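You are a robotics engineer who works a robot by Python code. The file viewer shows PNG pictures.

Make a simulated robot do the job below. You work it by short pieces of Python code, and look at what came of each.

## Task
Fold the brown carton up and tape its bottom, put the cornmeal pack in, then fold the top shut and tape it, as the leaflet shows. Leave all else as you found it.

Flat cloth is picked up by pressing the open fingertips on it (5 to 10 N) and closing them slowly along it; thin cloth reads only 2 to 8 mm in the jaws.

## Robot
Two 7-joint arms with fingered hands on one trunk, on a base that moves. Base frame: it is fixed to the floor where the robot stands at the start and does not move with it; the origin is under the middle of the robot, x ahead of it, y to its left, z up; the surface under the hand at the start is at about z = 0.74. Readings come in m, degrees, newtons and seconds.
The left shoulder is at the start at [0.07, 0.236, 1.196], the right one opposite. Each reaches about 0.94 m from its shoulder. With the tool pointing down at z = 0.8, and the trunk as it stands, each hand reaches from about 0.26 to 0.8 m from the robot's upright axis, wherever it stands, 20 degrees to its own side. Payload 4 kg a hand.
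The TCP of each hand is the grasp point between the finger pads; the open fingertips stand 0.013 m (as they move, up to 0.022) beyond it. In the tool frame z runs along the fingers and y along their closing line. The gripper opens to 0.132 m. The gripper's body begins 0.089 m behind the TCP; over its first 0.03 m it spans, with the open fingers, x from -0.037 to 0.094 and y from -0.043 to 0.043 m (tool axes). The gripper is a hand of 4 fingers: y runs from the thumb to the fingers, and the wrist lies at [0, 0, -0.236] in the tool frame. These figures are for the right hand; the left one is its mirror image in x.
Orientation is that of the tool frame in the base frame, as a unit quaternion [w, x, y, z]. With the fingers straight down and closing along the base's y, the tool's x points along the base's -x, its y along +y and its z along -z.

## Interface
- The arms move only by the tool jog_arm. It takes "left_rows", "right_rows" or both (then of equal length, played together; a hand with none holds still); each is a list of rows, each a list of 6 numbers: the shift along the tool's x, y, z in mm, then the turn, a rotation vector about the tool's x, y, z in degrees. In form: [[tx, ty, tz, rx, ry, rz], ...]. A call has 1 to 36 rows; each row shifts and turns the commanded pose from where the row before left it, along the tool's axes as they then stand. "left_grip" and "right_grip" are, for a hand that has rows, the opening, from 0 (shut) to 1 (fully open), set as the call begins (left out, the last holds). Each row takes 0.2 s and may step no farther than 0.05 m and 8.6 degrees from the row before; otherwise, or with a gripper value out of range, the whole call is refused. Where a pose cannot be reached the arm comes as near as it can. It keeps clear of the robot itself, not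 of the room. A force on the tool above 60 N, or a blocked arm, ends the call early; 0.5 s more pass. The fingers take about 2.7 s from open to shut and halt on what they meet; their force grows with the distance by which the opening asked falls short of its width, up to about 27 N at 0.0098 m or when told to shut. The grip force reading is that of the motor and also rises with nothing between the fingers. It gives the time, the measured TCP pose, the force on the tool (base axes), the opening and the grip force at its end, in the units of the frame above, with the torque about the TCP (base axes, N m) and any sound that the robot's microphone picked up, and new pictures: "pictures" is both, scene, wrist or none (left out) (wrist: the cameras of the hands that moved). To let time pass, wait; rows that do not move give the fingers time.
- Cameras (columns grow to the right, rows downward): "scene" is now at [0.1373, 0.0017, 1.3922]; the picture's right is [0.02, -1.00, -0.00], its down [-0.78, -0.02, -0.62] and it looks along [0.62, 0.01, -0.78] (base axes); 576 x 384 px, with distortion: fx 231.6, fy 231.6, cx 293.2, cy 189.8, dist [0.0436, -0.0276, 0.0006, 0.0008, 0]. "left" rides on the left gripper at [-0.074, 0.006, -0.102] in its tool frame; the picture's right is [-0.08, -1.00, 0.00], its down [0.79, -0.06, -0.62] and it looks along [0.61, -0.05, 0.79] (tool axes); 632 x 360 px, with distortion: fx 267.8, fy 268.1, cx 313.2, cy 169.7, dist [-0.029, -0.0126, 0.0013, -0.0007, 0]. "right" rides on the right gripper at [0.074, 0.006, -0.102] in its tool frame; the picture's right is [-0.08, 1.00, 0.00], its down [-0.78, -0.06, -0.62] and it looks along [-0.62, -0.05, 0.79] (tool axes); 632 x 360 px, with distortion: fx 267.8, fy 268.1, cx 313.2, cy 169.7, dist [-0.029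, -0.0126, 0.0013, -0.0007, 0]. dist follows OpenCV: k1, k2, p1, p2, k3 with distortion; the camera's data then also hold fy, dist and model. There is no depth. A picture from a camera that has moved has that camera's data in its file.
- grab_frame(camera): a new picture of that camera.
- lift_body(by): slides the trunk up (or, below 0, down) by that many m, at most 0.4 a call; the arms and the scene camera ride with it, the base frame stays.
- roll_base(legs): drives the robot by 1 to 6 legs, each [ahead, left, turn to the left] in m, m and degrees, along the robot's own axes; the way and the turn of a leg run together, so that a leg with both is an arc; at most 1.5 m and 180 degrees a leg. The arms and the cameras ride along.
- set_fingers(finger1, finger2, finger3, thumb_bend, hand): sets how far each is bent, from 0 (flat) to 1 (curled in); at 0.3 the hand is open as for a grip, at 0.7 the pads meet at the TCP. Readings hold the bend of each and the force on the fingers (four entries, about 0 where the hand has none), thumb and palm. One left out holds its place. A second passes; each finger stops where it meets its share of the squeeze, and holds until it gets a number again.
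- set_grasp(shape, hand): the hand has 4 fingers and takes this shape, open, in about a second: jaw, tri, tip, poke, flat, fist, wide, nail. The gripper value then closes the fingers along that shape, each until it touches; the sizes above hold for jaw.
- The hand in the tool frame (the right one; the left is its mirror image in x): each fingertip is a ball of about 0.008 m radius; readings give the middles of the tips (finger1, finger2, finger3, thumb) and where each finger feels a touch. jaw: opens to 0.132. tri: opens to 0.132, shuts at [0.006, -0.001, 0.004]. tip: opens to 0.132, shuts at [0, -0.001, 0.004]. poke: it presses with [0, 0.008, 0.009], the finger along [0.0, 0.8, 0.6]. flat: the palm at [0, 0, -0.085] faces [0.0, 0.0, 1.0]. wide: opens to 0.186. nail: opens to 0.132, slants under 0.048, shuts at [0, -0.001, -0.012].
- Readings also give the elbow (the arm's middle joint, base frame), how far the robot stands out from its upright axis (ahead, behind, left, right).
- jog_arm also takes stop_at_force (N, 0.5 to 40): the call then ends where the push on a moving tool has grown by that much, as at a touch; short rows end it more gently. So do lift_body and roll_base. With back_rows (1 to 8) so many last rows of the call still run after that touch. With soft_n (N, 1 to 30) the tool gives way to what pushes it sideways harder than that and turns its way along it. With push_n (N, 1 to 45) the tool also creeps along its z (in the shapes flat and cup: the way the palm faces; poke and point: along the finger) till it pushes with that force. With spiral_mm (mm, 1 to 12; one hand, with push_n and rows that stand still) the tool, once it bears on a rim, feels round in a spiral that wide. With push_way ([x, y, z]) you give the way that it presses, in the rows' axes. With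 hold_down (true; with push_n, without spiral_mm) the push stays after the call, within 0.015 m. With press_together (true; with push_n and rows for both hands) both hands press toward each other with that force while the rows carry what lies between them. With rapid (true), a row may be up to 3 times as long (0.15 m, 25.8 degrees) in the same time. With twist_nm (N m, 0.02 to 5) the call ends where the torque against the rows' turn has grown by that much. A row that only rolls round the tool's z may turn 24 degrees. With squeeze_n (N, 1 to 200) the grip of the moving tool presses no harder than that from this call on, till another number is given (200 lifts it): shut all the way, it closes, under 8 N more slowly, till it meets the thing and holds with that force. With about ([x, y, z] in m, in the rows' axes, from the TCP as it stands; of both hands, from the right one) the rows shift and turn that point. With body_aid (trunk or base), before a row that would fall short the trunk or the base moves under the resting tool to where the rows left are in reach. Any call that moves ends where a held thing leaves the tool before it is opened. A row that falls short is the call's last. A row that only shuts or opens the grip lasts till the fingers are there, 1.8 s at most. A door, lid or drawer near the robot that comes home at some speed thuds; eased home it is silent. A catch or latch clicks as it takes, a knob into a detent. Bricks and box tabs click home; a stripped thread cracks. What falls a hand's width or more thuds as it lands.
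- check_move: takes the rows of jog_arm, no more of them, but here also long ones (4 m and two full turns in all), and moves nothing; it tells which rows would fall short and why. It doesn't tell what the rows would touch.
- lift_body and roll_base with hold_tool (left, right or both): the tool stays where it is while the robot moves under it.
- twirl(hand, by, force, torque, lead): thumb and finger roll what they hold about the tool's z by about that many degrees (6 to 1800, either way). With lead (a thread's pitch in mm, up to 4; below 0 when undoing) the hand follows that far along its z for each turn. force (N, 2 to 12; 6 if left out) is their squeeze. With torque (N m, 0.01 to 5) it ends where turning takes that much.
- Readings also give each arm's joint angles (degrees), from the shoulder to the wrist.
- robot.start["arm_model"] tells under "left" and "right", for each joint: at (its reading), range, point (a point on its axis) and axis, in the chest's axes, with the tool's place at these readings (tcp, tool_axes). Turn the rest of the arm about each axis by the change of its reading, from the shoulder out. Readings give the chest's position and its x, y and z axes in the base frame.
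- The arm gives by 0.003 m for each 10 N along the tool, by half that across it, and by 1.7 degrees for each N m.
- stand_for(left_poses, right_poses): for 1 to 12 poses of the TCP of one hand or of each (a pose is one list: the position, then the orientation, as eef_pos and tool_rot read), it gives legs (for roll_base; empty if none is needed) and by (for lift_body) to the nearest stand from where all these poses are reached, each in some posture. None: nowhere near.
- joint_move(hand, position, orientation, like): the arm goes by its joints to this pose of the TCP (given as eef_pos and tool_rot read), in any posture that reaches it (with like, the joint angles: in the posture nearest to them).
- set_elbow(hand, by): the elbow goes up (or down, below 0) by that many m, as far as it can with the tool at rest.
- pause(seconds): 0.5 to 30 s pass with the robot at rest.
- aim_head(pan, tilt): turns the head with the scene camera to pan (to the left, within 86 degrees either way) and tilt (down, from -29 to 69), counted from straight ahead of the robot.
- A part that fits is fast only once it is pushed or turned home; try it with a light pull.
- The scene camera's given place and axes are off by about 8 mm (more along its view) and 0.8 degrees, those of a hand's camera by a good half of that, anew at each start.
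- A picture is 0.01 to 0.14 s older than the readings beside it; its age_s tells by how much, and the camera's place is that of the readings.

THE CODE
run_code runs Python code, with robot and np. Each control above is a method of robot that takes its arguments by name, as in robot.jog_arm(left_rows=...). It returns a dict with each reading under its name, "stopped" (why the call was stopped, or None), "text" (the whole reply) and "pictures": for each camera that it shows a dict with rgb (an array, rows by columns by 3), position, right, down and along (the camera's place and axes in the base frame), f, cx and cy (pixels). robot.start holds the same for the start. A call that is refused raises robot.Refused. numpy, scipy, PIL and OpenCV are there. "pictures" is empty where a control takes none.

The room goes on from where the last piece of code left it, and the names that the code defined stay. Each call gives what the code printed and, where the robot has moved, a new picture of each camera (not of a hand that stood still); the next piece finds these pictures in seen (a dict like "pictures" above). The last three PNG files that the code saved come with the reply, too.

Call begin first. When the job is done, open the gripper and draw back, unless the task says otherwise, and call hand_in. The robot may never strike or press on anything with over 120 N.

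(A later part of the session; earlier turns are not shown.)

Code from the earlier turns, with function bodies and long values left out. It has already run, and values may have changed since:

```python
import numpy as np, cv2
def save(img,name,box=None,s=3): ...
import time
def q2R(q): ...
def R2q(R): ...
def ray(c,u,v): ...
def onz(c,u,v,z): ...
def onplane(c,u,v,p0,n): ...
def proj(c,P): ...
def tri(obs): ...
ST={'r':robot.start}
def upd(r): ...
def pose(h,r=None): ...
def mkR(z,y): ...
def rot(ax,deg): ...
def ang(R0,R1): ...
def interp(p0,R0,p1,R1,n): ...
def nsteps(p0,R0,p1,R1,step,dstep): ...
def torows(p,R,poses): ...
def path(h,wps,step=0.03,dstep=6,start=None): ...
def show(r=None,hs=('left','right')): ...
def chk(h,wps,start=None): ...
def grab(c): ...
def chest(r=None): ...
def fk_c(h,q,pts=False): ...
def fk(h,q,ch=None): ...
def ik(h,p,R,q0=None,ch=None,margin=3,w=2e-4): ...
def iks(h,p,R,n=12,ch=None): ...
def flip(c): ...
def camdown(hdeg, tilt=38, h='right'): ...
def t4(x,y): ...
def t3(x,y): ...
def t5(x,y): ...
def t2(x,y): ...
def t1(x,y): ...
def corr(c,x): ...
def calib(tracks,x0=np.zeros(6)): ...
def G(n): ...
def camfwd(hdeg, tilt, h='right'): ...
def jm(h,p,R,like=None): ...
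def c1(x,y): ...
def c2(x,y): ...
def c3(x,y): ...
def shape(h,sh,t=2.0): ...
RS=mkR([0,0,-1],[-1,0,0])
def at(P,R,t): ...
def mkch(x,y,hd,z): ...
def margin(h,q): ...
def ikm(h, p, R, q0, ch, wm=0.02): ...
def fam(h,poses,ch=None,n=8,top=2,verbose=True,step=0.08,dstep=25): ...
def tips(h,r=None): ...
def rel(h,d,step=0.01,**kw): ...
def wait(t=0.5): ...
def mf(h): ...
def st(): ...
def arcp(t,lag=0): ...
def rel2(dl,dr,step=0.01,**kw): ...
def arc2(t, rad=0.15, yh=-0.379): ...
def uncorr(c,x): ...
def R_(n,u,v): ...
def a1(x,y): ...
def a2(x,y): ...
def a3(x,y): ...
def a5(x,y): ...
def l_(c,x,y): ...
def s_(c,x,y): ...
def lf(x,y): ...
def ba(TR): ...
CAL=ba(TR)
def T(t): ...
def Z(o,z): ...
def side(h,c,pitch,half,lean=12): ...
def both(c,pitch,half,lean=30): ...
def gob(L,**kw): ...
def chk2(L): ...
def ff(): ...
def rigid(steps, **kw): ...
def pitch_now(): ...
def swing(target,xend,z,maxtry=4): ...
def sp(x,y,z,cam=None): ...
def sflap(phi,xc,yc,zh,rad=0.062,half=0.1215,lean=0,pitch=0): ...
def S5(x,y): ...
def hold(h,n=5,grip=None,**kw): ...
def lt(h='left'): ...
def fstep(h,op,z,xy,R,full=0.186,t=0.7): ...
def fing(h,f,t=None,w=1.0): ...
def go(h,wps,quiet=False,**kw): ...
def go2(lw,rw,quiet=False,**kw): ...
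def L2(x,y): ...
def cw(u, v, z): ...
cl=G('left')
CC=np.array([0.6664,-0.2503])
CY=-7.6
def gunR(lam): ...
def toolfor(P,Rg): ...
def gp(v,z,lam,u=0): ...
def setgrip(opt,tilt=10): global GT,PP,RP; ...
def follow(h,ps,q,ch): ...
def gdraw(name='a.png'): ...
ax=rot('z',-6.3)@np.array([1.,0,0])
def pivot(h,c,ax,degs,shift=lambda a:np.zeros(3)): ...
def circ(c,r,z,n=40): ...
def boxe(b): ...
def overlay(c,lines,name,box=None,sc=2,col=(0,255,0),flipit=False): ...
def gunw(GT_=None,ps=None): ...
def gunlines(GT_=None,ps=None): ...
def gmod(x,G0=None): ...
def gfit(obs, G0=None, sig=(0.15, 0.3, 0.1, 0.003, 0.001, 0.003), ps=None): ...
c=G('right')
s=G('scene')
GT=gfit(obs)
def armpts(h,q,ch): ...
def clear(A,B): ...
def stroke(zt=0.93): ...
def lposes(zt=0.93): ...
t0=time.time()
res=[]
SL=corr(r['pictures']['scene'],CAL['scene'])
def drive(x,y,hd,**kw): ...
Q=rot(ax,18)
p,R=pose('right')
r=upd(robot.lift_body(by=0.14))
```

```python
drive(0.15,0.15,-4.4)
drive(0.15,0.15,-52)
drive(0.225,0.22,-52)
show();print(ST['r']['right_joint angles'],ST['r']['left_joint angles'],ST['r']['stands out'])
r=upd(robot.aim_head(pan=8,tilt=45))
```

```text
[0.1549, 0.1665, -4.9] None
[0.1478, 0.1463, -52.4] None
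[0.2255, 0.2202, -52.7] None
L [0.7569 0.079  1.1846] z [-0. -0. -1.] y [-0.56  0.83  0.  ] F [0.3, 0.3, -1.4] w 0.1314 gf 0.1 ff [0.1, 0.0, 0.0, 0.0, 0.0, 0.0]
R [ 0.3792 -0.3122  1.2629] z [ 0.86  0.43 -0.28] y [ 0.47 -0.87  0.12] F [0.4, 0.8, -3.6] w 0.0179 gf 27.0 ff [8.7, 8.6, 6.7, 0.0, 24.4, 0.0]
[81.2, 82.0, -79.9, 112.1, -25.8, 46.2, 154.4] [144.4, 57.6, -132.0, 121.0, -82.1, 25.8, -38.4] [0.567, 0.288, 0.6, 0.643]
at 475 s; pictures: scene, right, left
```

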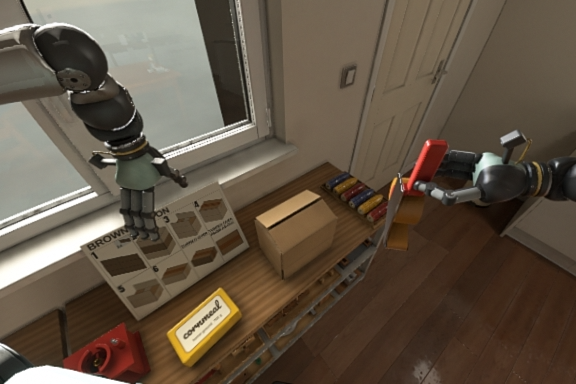

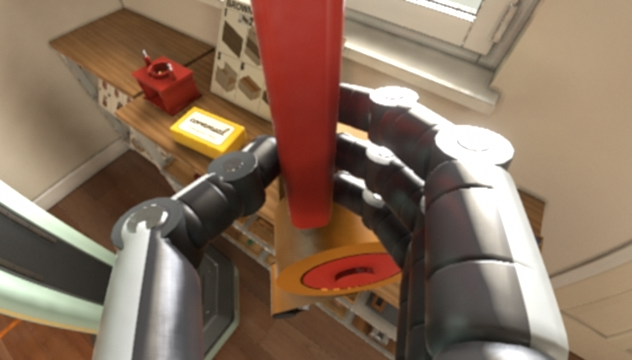

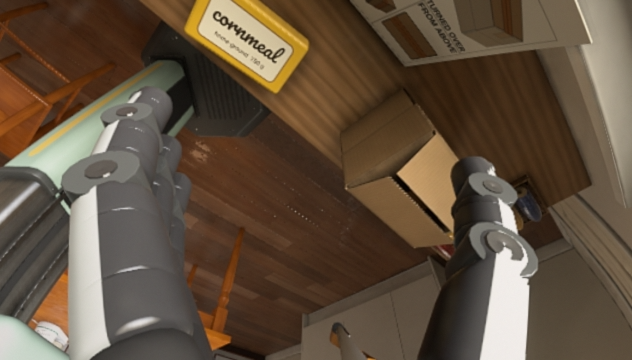

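```python
W=[gp(-0.10,1.03,0,u=-0.12),gp(-0.12,1.03,0)]
chk('right',W+[gp(-0.16,1.0,-8),gp(-0.16,0.88,-8)]+stroke())
go('right',W,step=0.02,dstep=5);print(ST['r']['right_joint angles'],ST['r']['right_elbow'])
go('left',[(cw(0.0,0.25,1.10),rot('z',CY)@rot('x',-20)@RS)]);print(ST['r']['left_joint angles'])
```

```text
right hand would fall short: row 10 (row 10: the arm would meet the robot's body; short by 0.009 m and 1.0 degrees; the last pose is in reach with the trunk moved by -0.1 m; with body_aid the robot looks for a place from which the rows are in reach)
right fingertips at the last pose, as now bent (base frame): [[0.715, 0.054, 1.036], [0.707, 0.036, 1.024], [0.699, 0.018, 1.013], [0.712, 0.052, 0.995]]
R [ 0.6463 -0.4006  1.2356] z [ 0.94 -0.25 -0.25] y [-0.25 -0.97  0.03] F [1.1, 0.8, -4.0] w 0.0175 gf 26.9 ff [9.1, 8.1, 7.0, 0.1, 24.2, 0.2]
[65.2, 41.7, -62.3, 100.0, -22.8, -21.1, 165.7] [0.0736, -0.3097, 1.2536]
L [ 0.7018 -0.0031  1.0992] z [-0.04 -0.34 -0.94] y [-0.99  0.13  0.  ] F [-0.1, 0.7, -0.9] w 0.1314 gf 0.1 ff [0.0, 0.0, 0.0, 0.1, 0.0, 0.0]
[126.0, 65.4, -125.0, 130.8, -60.4, 3.3, 19.1]
at 482 s; pictures: scene, right, left
```

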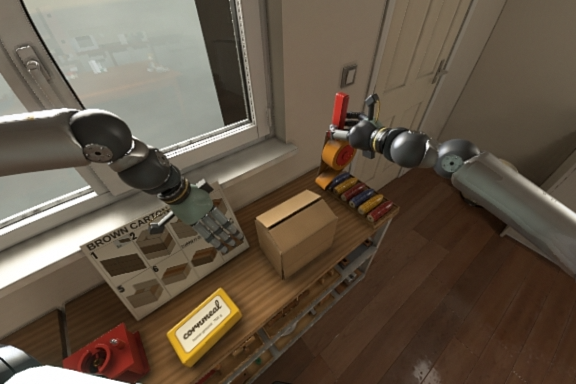

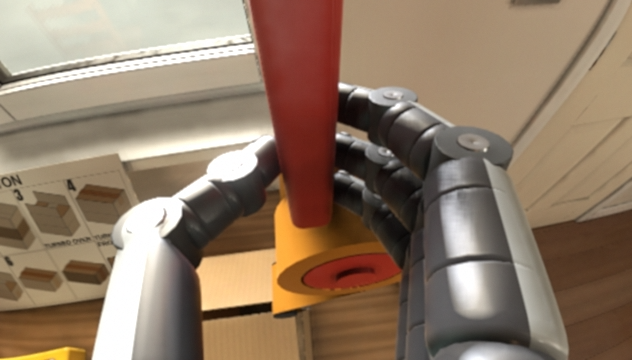

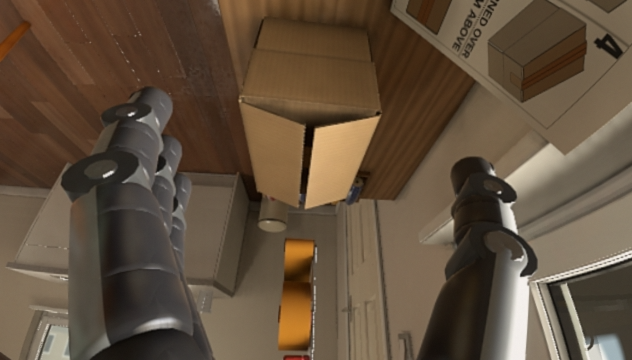

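```python
r=upd(robot.set_elbow(hand='right',by=-0.10));print(r['right_joint angles'])
r=upd(robot.lift_body(by=-0.05,hold_tool='both'));print(r['right_joint angles'],r['chest position']);show()
HL=0.1225;HW=0.087
def boxlines(zt=0.930,zb=0.741):
    Ls=[]
    for z in (zt,zb): Ls.append(np.vstack([np.linspace(cw(a*HW,b*HL,z),cw(c_*HW,d*HL,z),10) for a,b,c_,d in [(-1,-1,1,-1),(1,-1,1,1),(1,1,-1,1),(-1,1,-1,-1)]]))
    for a in(-1,1):
        for b in(-1,1): Ls.append(np.linspace(cw(a*HW,b*HL,zt),cw(a*HW,b*HL,zb),10))
    Ls.append(np.linspace(cw(0,-HL,zt),cw(0,HL,zt),10));return Ls
def look(sbox=(220,70,420,290),zt=0.930,lbox=None,lsc=2):
    global c,cl,s
    c=G('right');cl=G('left');s=G('scene');Ls=gunlines()+boxlines(zt)
    overlay(c,Ls,'a.png');overlay(cl,Ls,'b.png',lbox,lsc);overlay(s,Ls,'c.png',sbox,5)
look(lbox=(190,0,430,360),lsc=3.5)
```

```text
[45.0, 25.7, -27.7, 98.3, -41.1, -29.3, 146.4]
[50.7, 25.0, -26.2, 98.4, -47.7, -31.3, 152.3] [0.2286, 0.2175, 1.3102]
L [ 0.7027 -0.0019  1.1003] z [-0.04 -0.34 -0.94] y [-0.99  0.13 -0.  ] F [0.6, 0.8, -0.1] w 0.1314 gf 0.0 ff [0.0, 0.0, 0.1, 0.0, 0.0, 0.0]
R [ 0.6469 -0.3994  1.2378] z [ 0.94 -0.25 -0.25] y [-0.25 -0.97  0.03] F [0.8, -0.6, -3.6] w 0.0175 gf 27.3 ff [9.4, 8.0, 7.2, 0.0, 24.5, 0.1]
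at 485 s; pictures: scene, a.png, b.png, c.png
```

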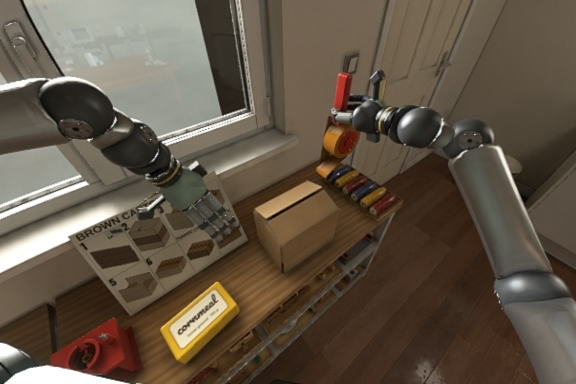

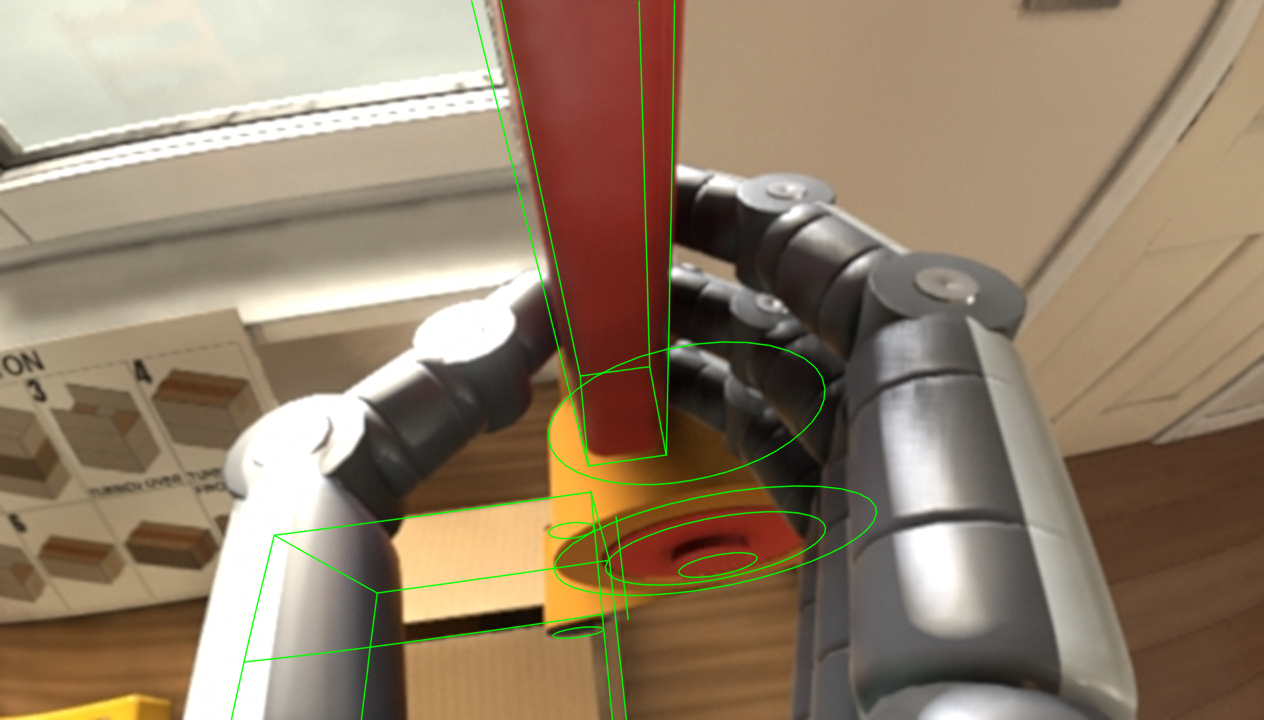

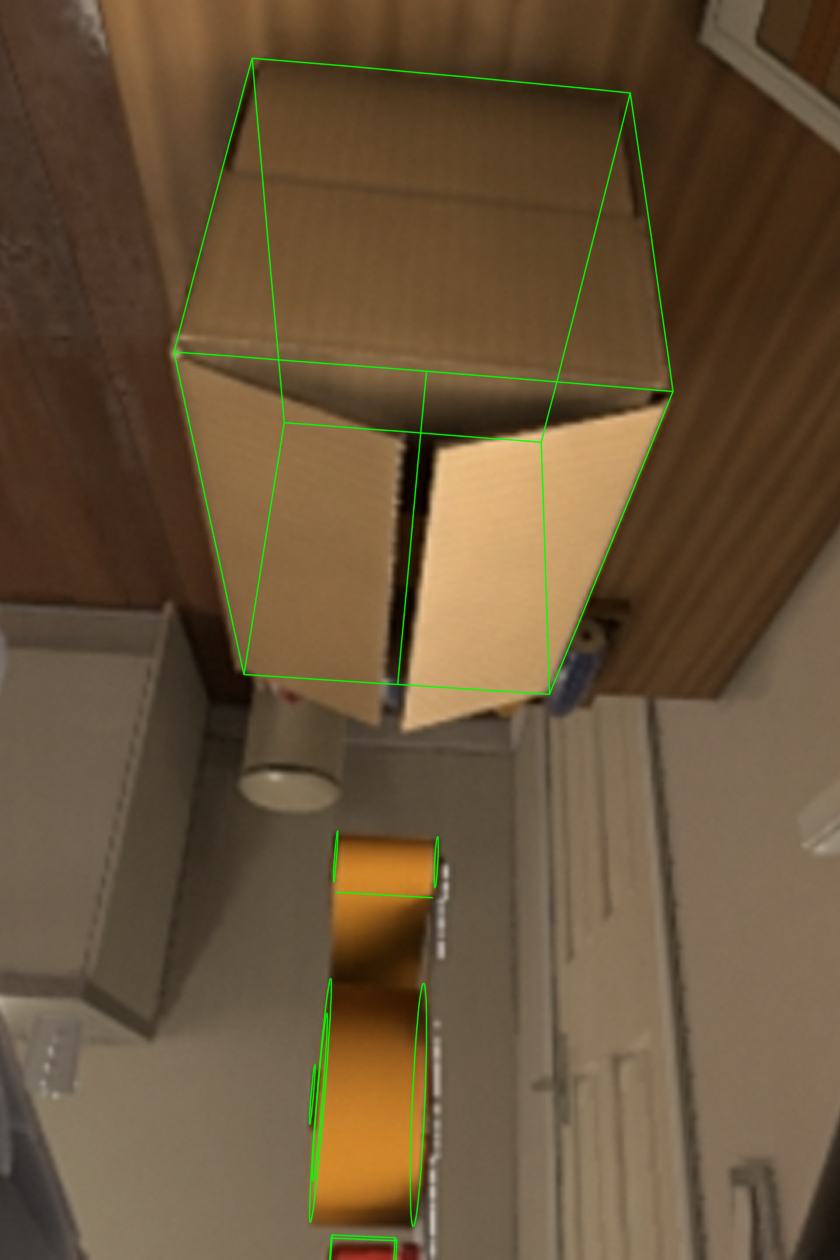

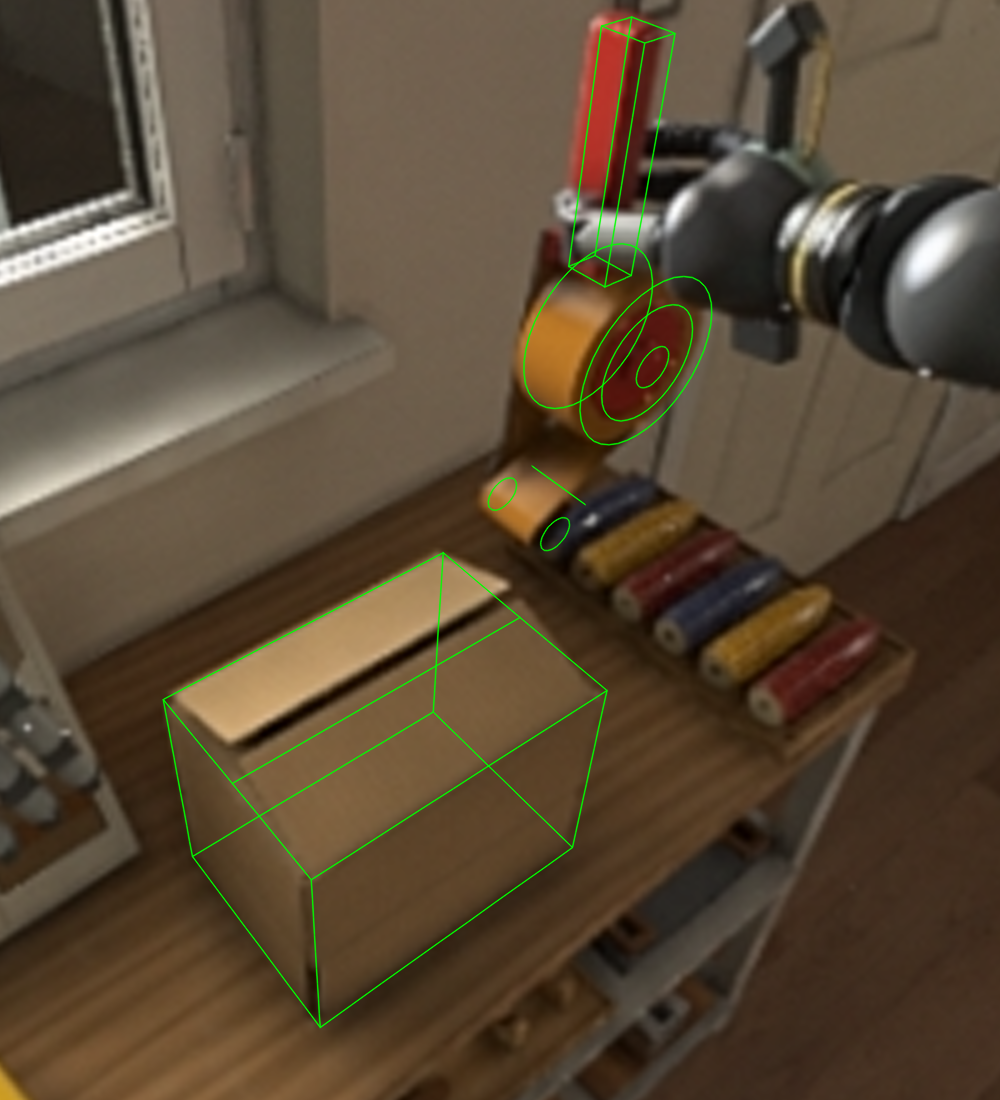

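```python
def gtrack(c=None):
    # roller end (black blob) and hub centre in the right camera
    c=c or grab('right');im=c['rgb'].astype(float)
    sub=im[225:320,280:410];m=(sub[...,0]>1.9*sub[...,1])&(sub[...,0]>35)&(sub[...,2]>0.55*sub[...,1])
    n,lab,stt,cen=cv2.connectedComponentsWithStats(m.astype(np.uint8));k=1+np.argmax(stt[1:,4]) if n>1 else 0
    x,y,w,h,a=stt[k];return 'hub left %d bottom %d area %d'%(x+280,y+h+225,a)
def rs():
    r=wait(0.5);P,Rg=gunw();d=rot('z',-CY)@(P-np.r_[CC,0]);F=rot('z',-CY)@np.array(mf('right'));Tq=rot('z',-CY)@np.array(r['right_torque'])
    FL=rot('z',-CY)@np.array(mf('left'))
    left=rot('z',CY)@np.array([0,1.,0])
    print('roller',d.round(4),'lam %.0f'%np.degrees(np.arctan2(Rg[:,0]@left,Rg[2,0])),'F',(F+[0,0,3.85]).round(1),'T',Tq.round(2),'ff',r['right_finger forces'][:3],r['right_finger forces'][4],'| FL',FL.round(1),gtrack())
rs()
for lam in (30,60,0):
    go('right',[gp(-0.12,1.03,lam)],step=0.02,dstep=4,quiet=True);rs();print(ST['r']['right_joint angles'])
    if lam==60: look(lbox=(190,0,430,360),lsc=3)
```

```text
roller [ 0.0004 -0.1167  1.0309] lam 0 F [-0.2  0.3 -0.7] T [0.07 0.05 0.  ] ff [9.4, 7.9, 7.0] 24.5 | FL [ 0.2 -0.2  0.1] hub left 303 bottom 287 area 2137
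roller [ 0.0032 -0.1187  1.0297] lam 30 F [-0.2 -0.  -0.4] T [ 0.22  0.01 -0.01] ff [10.6, 7.0, 6.4] 25.8 | FL [ 0.1 -0.1 -0.1] hub left 300 bottom 289 area 2073
[45.3, 25.6, -42.9, 115.2, -20.2, -48.2, 117.5]
roller [-0.002  -0.1213  1.0299] lam 60 F [-0.   0.2  0.1] T [0.32 0.   0.  ] ff [11.4, 7.1, 5.7] 27.5 | FL [-0.3  0.3  0.2] hub left 295 bottom 291 area 2377
[43.9, 23.5, -73.9, 116.8, 35.1, -45.3, 57.6]
roller [-0.0013 -0.123   1.0292] lam 0 F [ 0.1  0.  -0.3] T [0.07 0.01 0.04] ff [10.0, 7.3, 6.9] 24.0 | FL [0.3 0.  0. ] hub left 301 bottom 287 area 2181
[52.0, 27.6, -28.8, 98.1, -46.2, -28.9, 153.9]
at 495 s; pictures: scene, right, a.png, b.png, c.png
```

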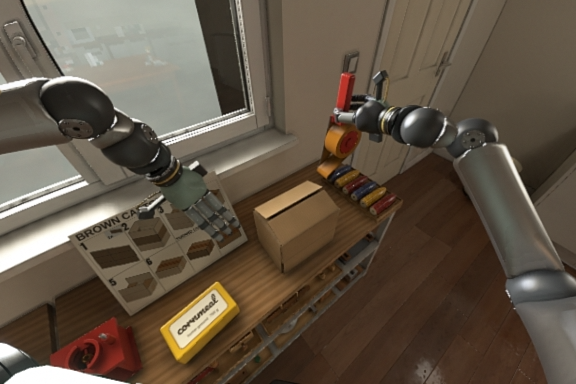

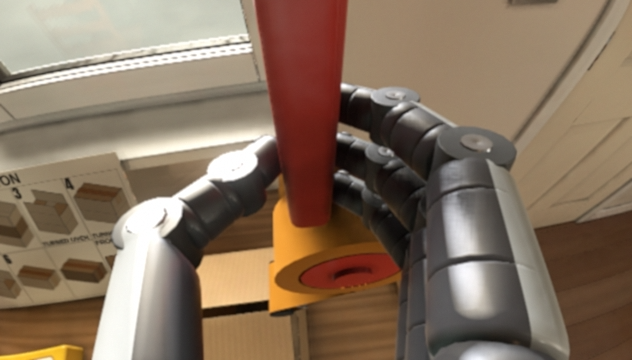

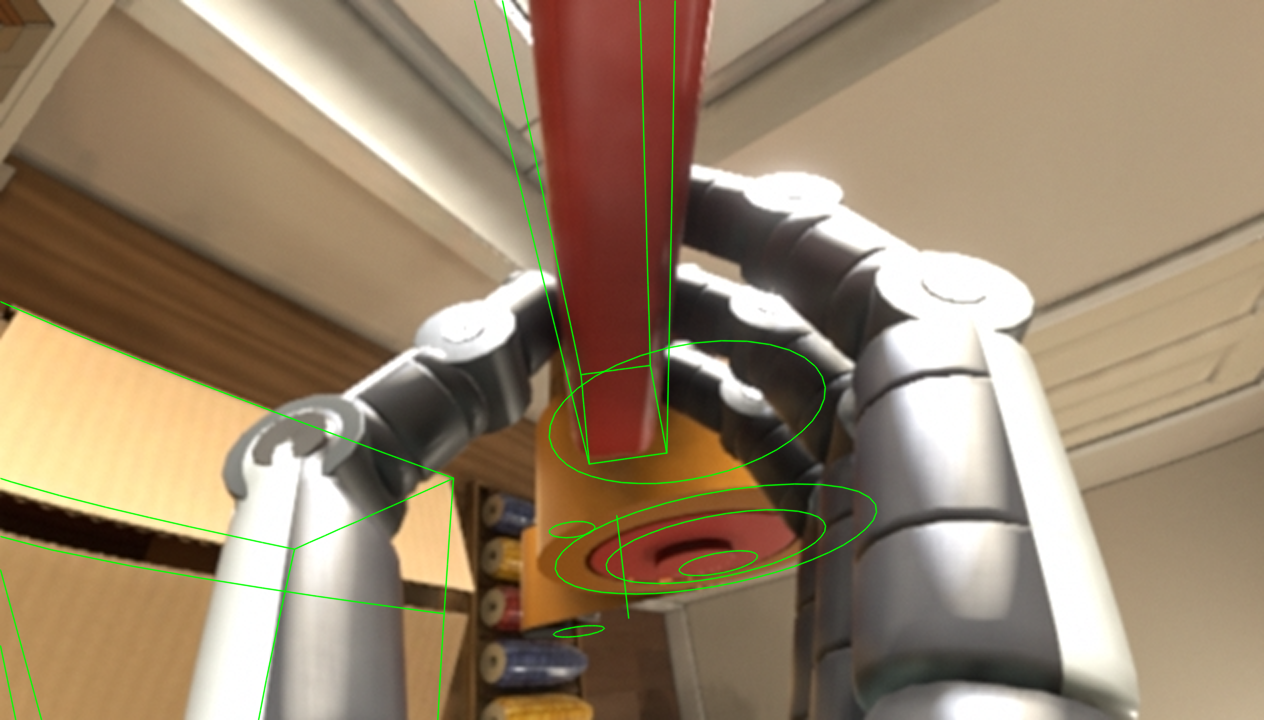

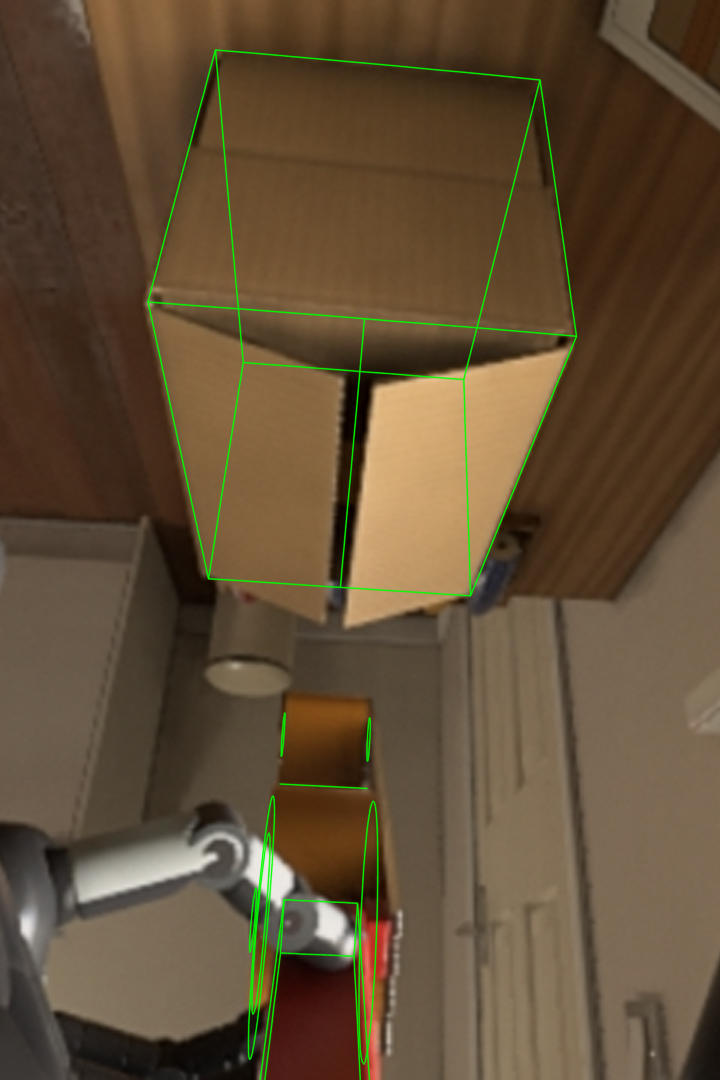

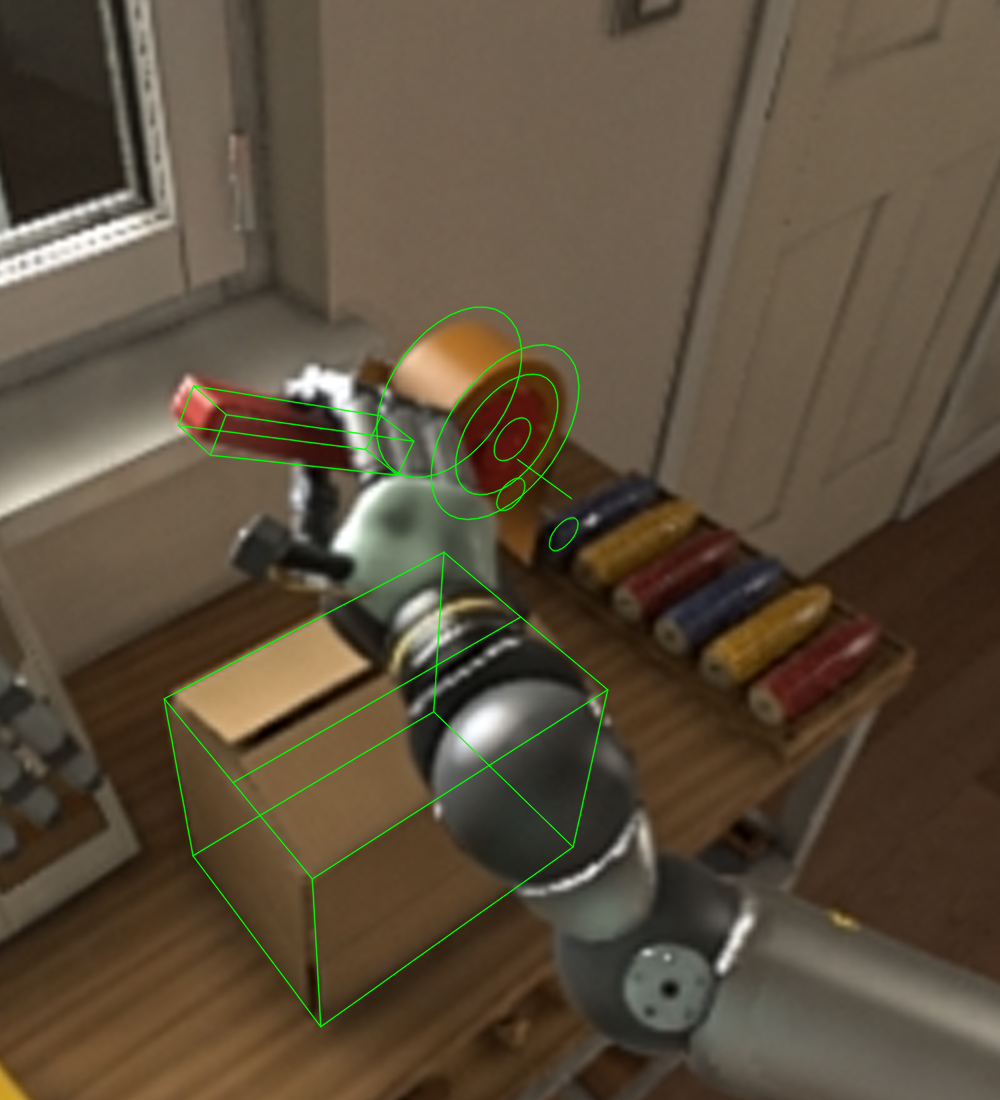

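```python
fing('left',0.55,0.555,w=1.5);print(ST['r']['left_fingertips'])
RH=rot('z',CY)@RS
go('left',[(cw(0,0.13,1.03),RH),(cw(0,0.072,1.0),RH)],quiet=True)
go('left',[(cw(0,0.072,0.945),RH)],step=0.003,stop_at_force=10,quiet=True);lt()
go('left',[(cw(0,0.072,0.9415),RH)],step=0.002,stop_at_force=8,quiet=True);lt()
W=[gp(-0.165,1.0,-8),gp(-0.16,0.878,-14)]
chk('right',W+[gp(-0.125,0.878,-14),gp(-0.13,0.94,-10)])
go('right',W,step=0.015,dstep=3,quiet=True);rs();print(ST['r']['right_joint angles'])
look()
```

```text
[[-0.0226, 0.034, 0.006], [-0.0002, 0.0334, 0.0052], [0.023, 0.0332, 0.0054], [-0.0001, -0.0352, 0.0035]]
[[0.6448, -0.1737, 0.9391], [0.7079, -0.1824, 0.9431]] w 0.0534 ff [0.1, 2.2, 1.0, 0.0, 3.3, 0.0] F [0.94, 1.36, 6.45] tcp [ 0.676  -0.1779  0.9447]
[[0.6395, -0.1752, 0.9393], [0.7104, -0.1843, 0.9394]] w 0.0574 ff [0.0, 2.1, 1.6, 0.0, 3.7, 0.0] F [-1.24, 2.32, 9.8] tcp [ 0.675  -0.18    0.9436]
every row is in reach
right fingertips at the last pose, as now bent (base frame): [[0.648, -0.467, 1.157], [0.643, -0.461, 1.136], [0.638, -0.457, 1.114], [0.649, -0.429, 1.141]]
roller [ 0.0013 -0.1565  0.8806] lam -14 F [0.1 0.1 0.3] T [-0.    0.01  0.01] ff [9.0, 8.6, 7.2] 23.7 | FL [0.4 0.1 8.5] hub left 304 bottom 286 area 2041
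[44.5, 25.7, -28.3, 73.5, -38.4, -8.2, 144.0]
at 512 s; pictures: scene, right, left, a.png, b.png, c.png
```

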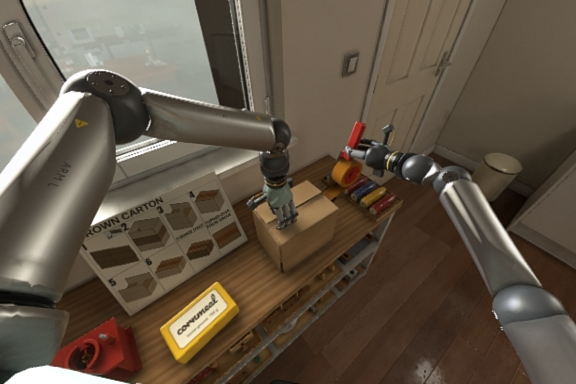

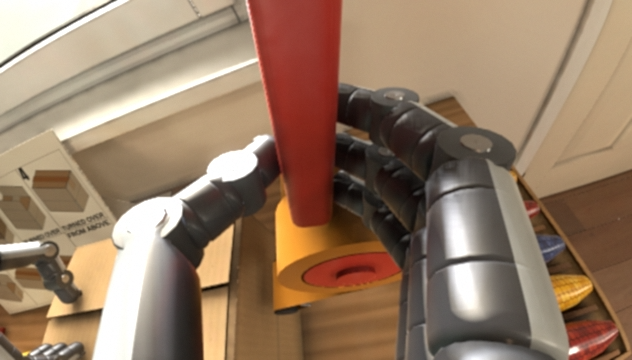

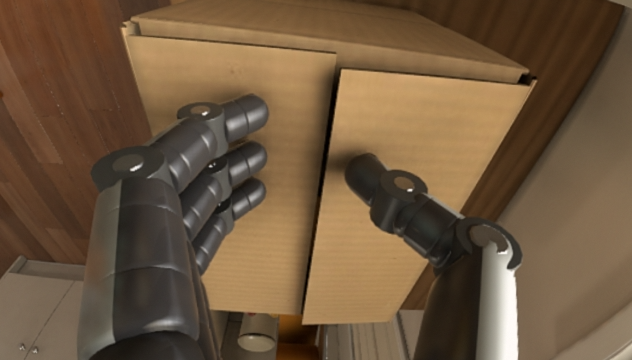

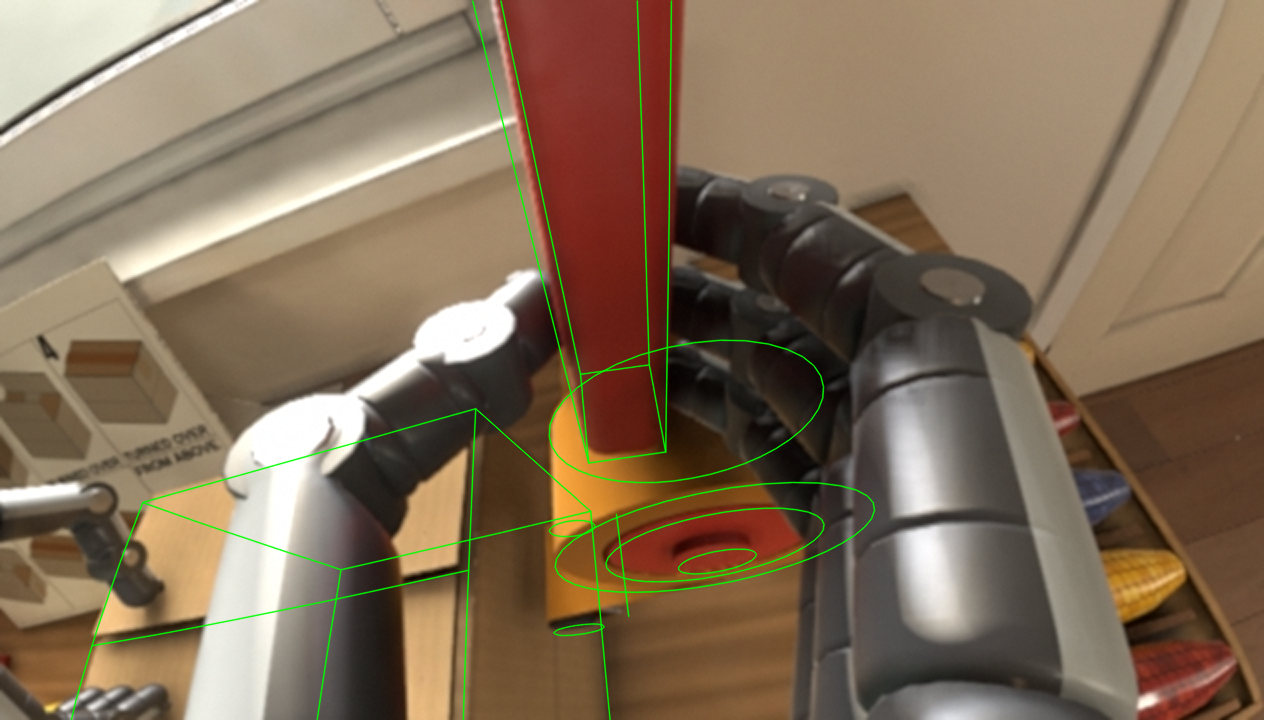

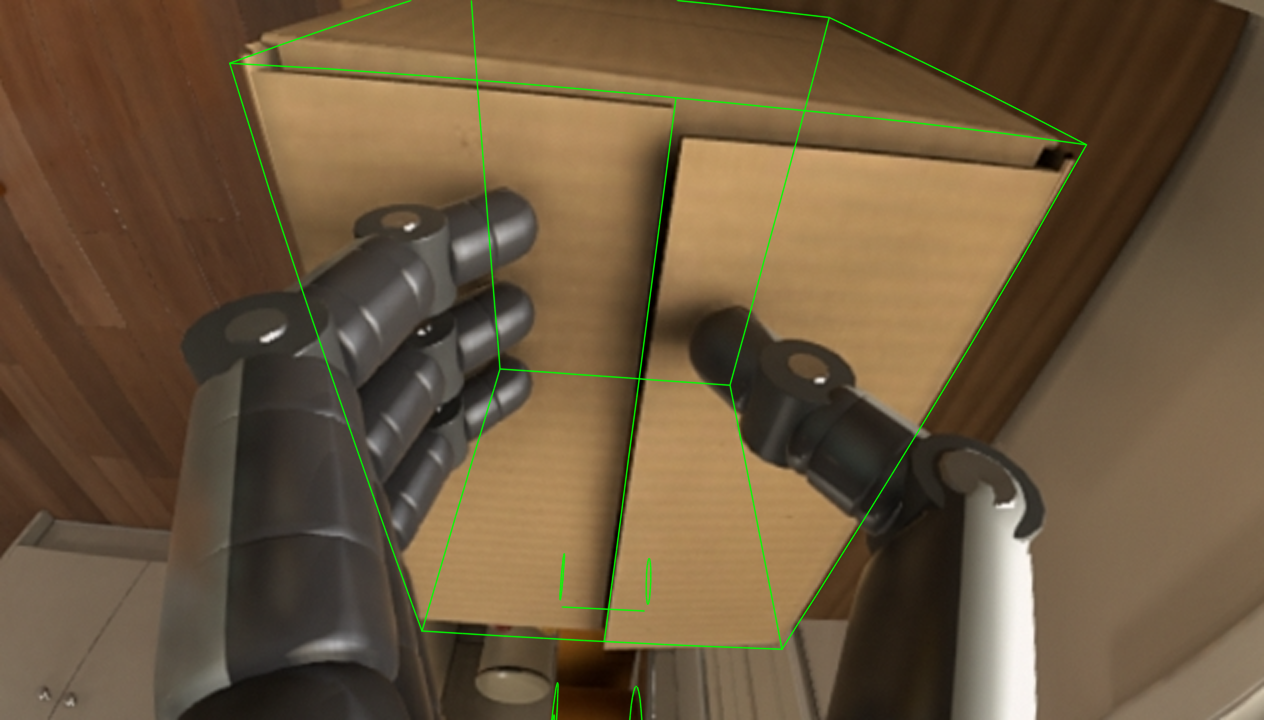

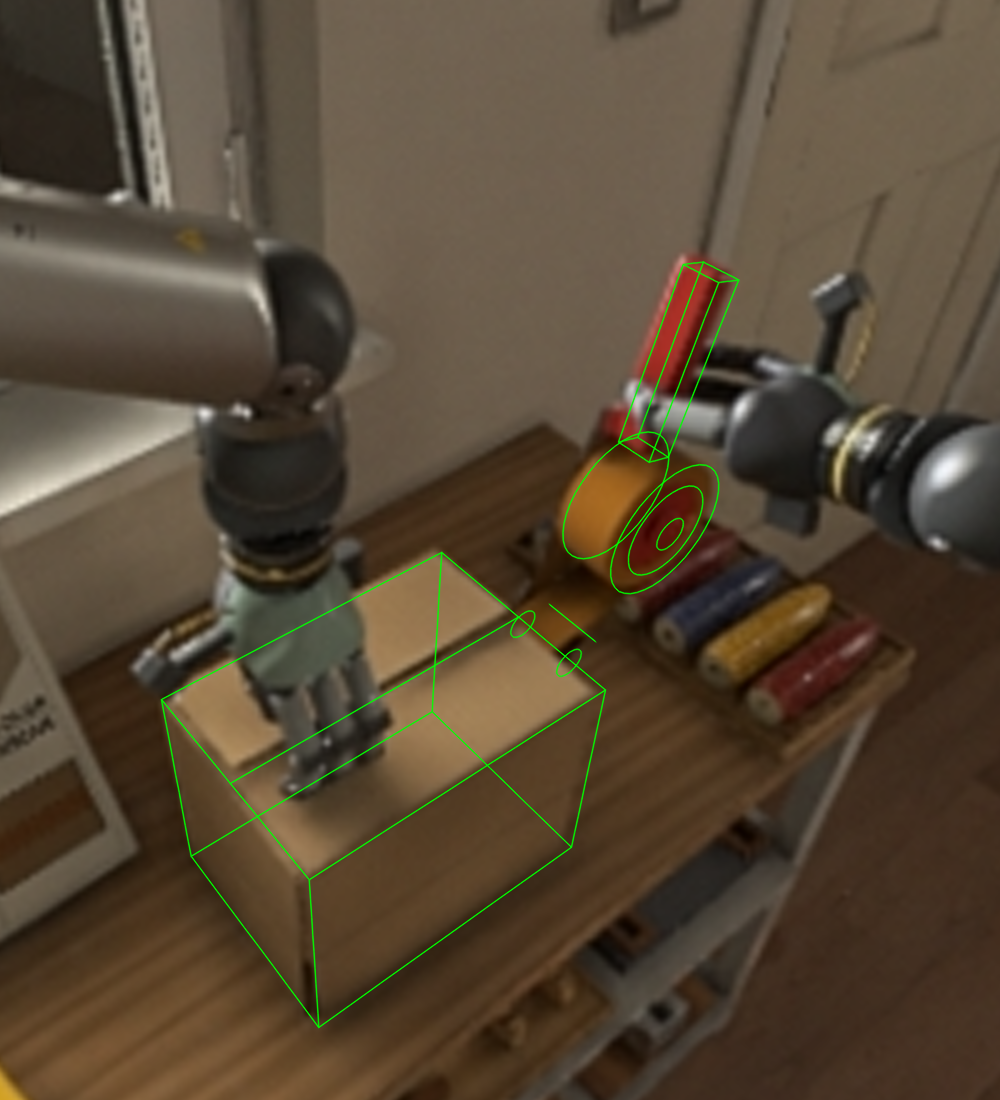

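```python
p,R=pose('left');axv=rot('z',CY)@np.array([0,1.,0])
go('left',[(p+[0,0,-0.002],rot(axv,2.5)@R)],step=0.001,quiet=True);lt();wait(2);lt()
cl=G('left');save(cl['rgb'],'a.png',None,2)
```

```text
[[0.6428, -0.174, 0.938], [0.6961, -0.1818, 0.942]] w 0.0429 ff [0.9, 0.1, 5.5, 0.0, 2.5, 0.1] F [-0.38, 0.15, 9.13] tcp [ 0.6754 -0.1785  0.9412]
[[0.643, -0.1738, 0.9376], [0.6957, -0.1804, 0.9429]] w 0.0437 ff [2.0, 4.4, 1.7, 0.0, 1.8, 0.0] F [0.35, 0.18, 9.92] tcp [ 0.6759 -0.1786  0.9414]
at 516 s; pictures: scene, a.png
```

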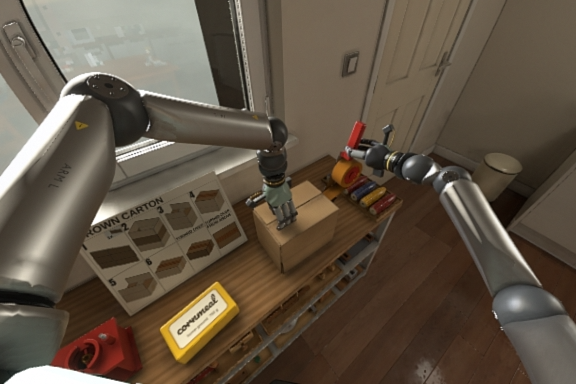

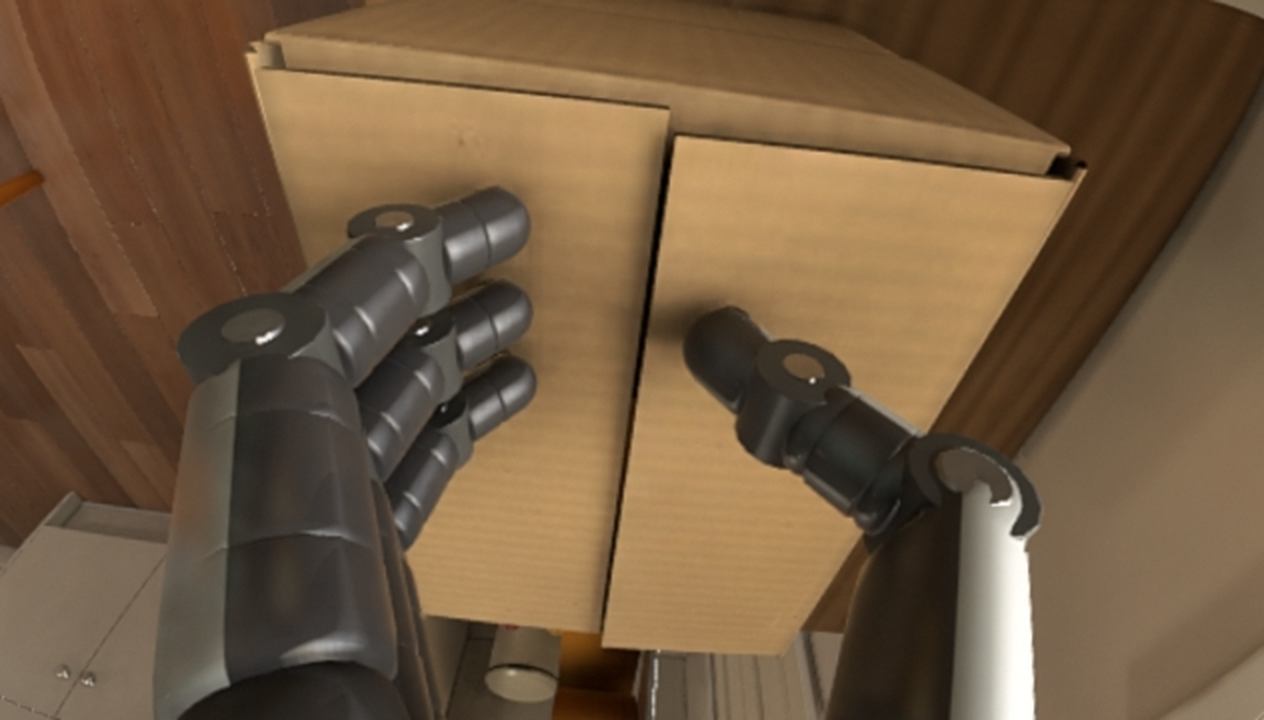

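```python
for k in range(3):
    r=go('left',[(cw(0,0.072,0.985),RH)],step=0.008,quiet=True)
    if not r['stopped']:break
hold('left',8,0.40);wait(1);print(ST['r']['left_fingertips'])
RH2=rot(axv,1.2)@RH
go('left',[(cw(0,0.072,0.947),RH2)],step=0.003,stop_at_force=10,quiet=True);lt()
go('left',[(cw(0,0.072,0.941),RH2)],step=0.002,stop_at_force=8,quiet=True);lt();wait(2);lt()
cl=G('left');save(cl['rgb'],'a.png',None,2)
```

```text
STOPPED: stopped in row 5 (left hand): the held thing left the tool; the commanded pose is now the measured one
[[-0.0218, 0.0339, 0.0045], [-0.0009, 0.0339, 0.0058], [0.0221, 0.0337, 0.0051], [-0.0009, -0.0362, 0.0034]]
[[0.6413, -0.1764, 0.9434], [0.7121, -0.1864, 0.9435]] w 0.0524 ff [0.0, 0.6, 1.9, 0.0, 2.2, 0.0] F [-0.89, 0.12, 5.59] tcp [ 0.676  -0.1814  0.9484]
[[0.6404, -0.1743, 0.939], [0.712, -0.184, 0.9389]] w 0.0532 ff [2.4, 0.5, 0.0, 0.0, 5.3, 0.0] F [-0.98, -2.02, 8.1] tcp [ 0.676  -0.1787  0.9429]
[[0.6426, -0.1739, 0.9391], [0.7116, -0.1832, 0.9387]] w 0.0531 ff [2.0, 0.5, 0.0, 0.1, 5.9, 0.1] F [-1.02, -2.41, 8.55] tcp [ 0.6762 -0.1789  0.9431]
at 530 s; pictures: scene, left, a.png
```

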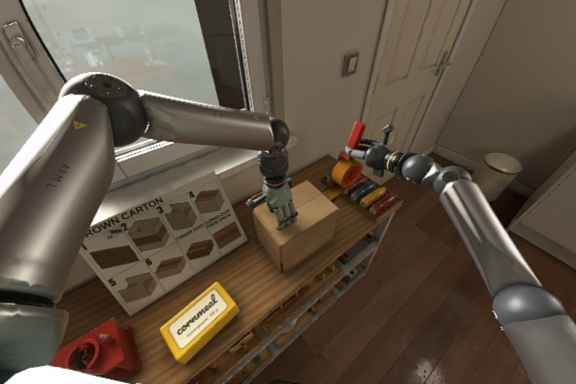

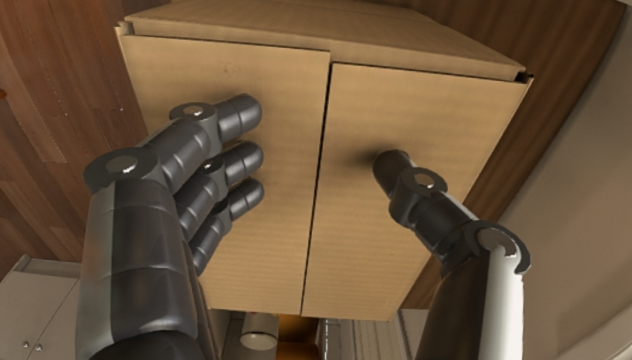

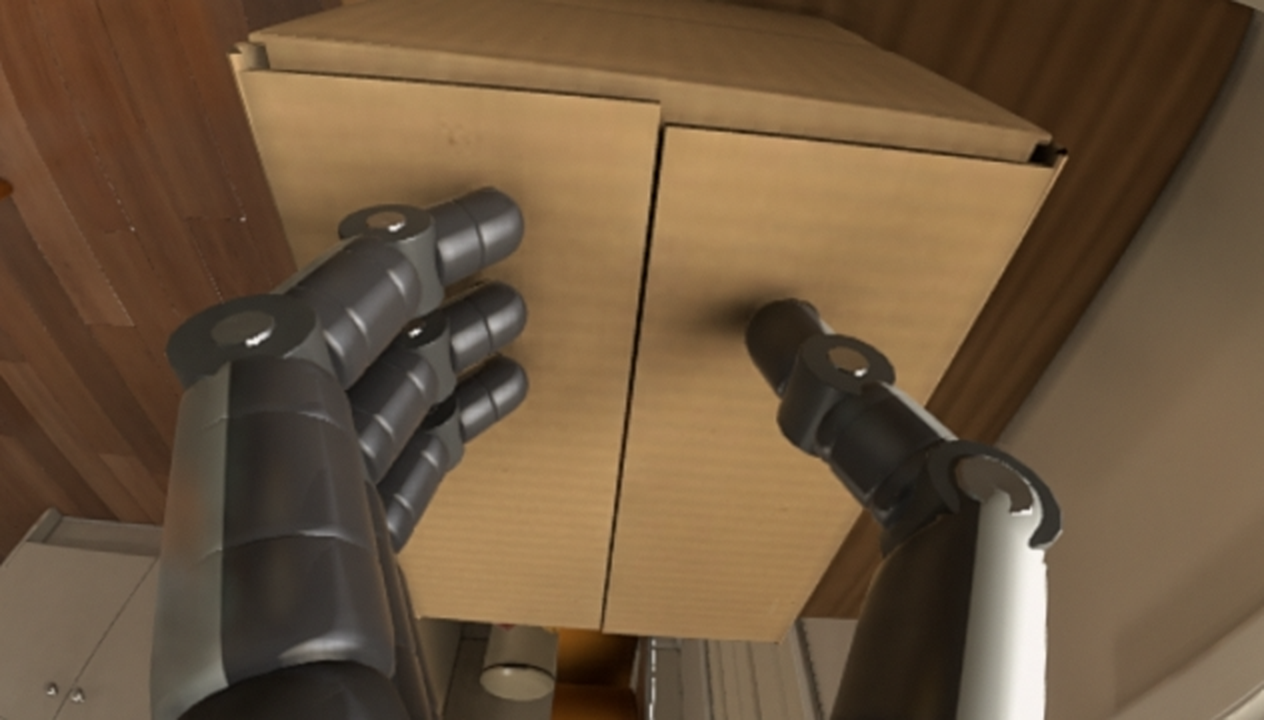

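```python
rel('left',[0,0,-0.002],quiet=True);lt()
go('right',[gp(-0.138,0.878,-14)],step=0.004,quiet=True);rs()
for v in (-0.131,-0.124,-0.117):
    r=go('right',[gp(v,0.878,-14)],step=0.002,quiet=True);rs()
    if 'sound' in r['text'].lower(): print([l for l in r['text'].split('\n') if 'sound' in l.lower()])
look()
```

```text
[[0.6423, -0.1736, 0.9391], [0.7113, -0.1829, 0.9388]] w 0.0528 ff [2.4, 1.1, 0.0, 0.0, 7.1, 0.0] F [-0.15, -3.09, 10.42] tcp [ 0.6759 -0.1786  0.9431]
roller [ 0.0008 -0.1375  0.8794] lam -14 F [ 0.1 -0.3 -0.5] T [-0.03  0.05  0.  ] ff [9.4, 8.4, 8.0] 24.6 | FL [-0.8 -2.7  9.7] hub left 305 bottom 286 area 2084
roller [ 0.0012 -0.1317  0.8774] lam -14 F [ 0.2 -1.  -0.4] T [-0.2   0.01  0.  ] ff [7.9, 8.7, 8.9] 23.9 | FL [-0.5 -2.2 11.2] hub left 308 bottom 285 area 2004
roller [-0.0021 -0.1243  0.8783] lam -14 F [-0.2 -1.8 -0.3] T [-0.39  0.04  0.02] ff [7.0, 8.9, 10.2] 23.8 | FL [-1.  -1.7 11. ] hub left 313 bottom 283 area 1880
roller [ 0.0012 -0.1185  0.8776] lam -14 F [-0.4 -1.9 -0.2] T [-0.39 -0.    0.03] ff [6.3, 8.9, 11.5] 23.9 | FL [-0.3 -2.  11.6] hub left 318 bottom 282 area 1855
at 538 s; pictures: scene, right, a.png, b.png, c.png
```

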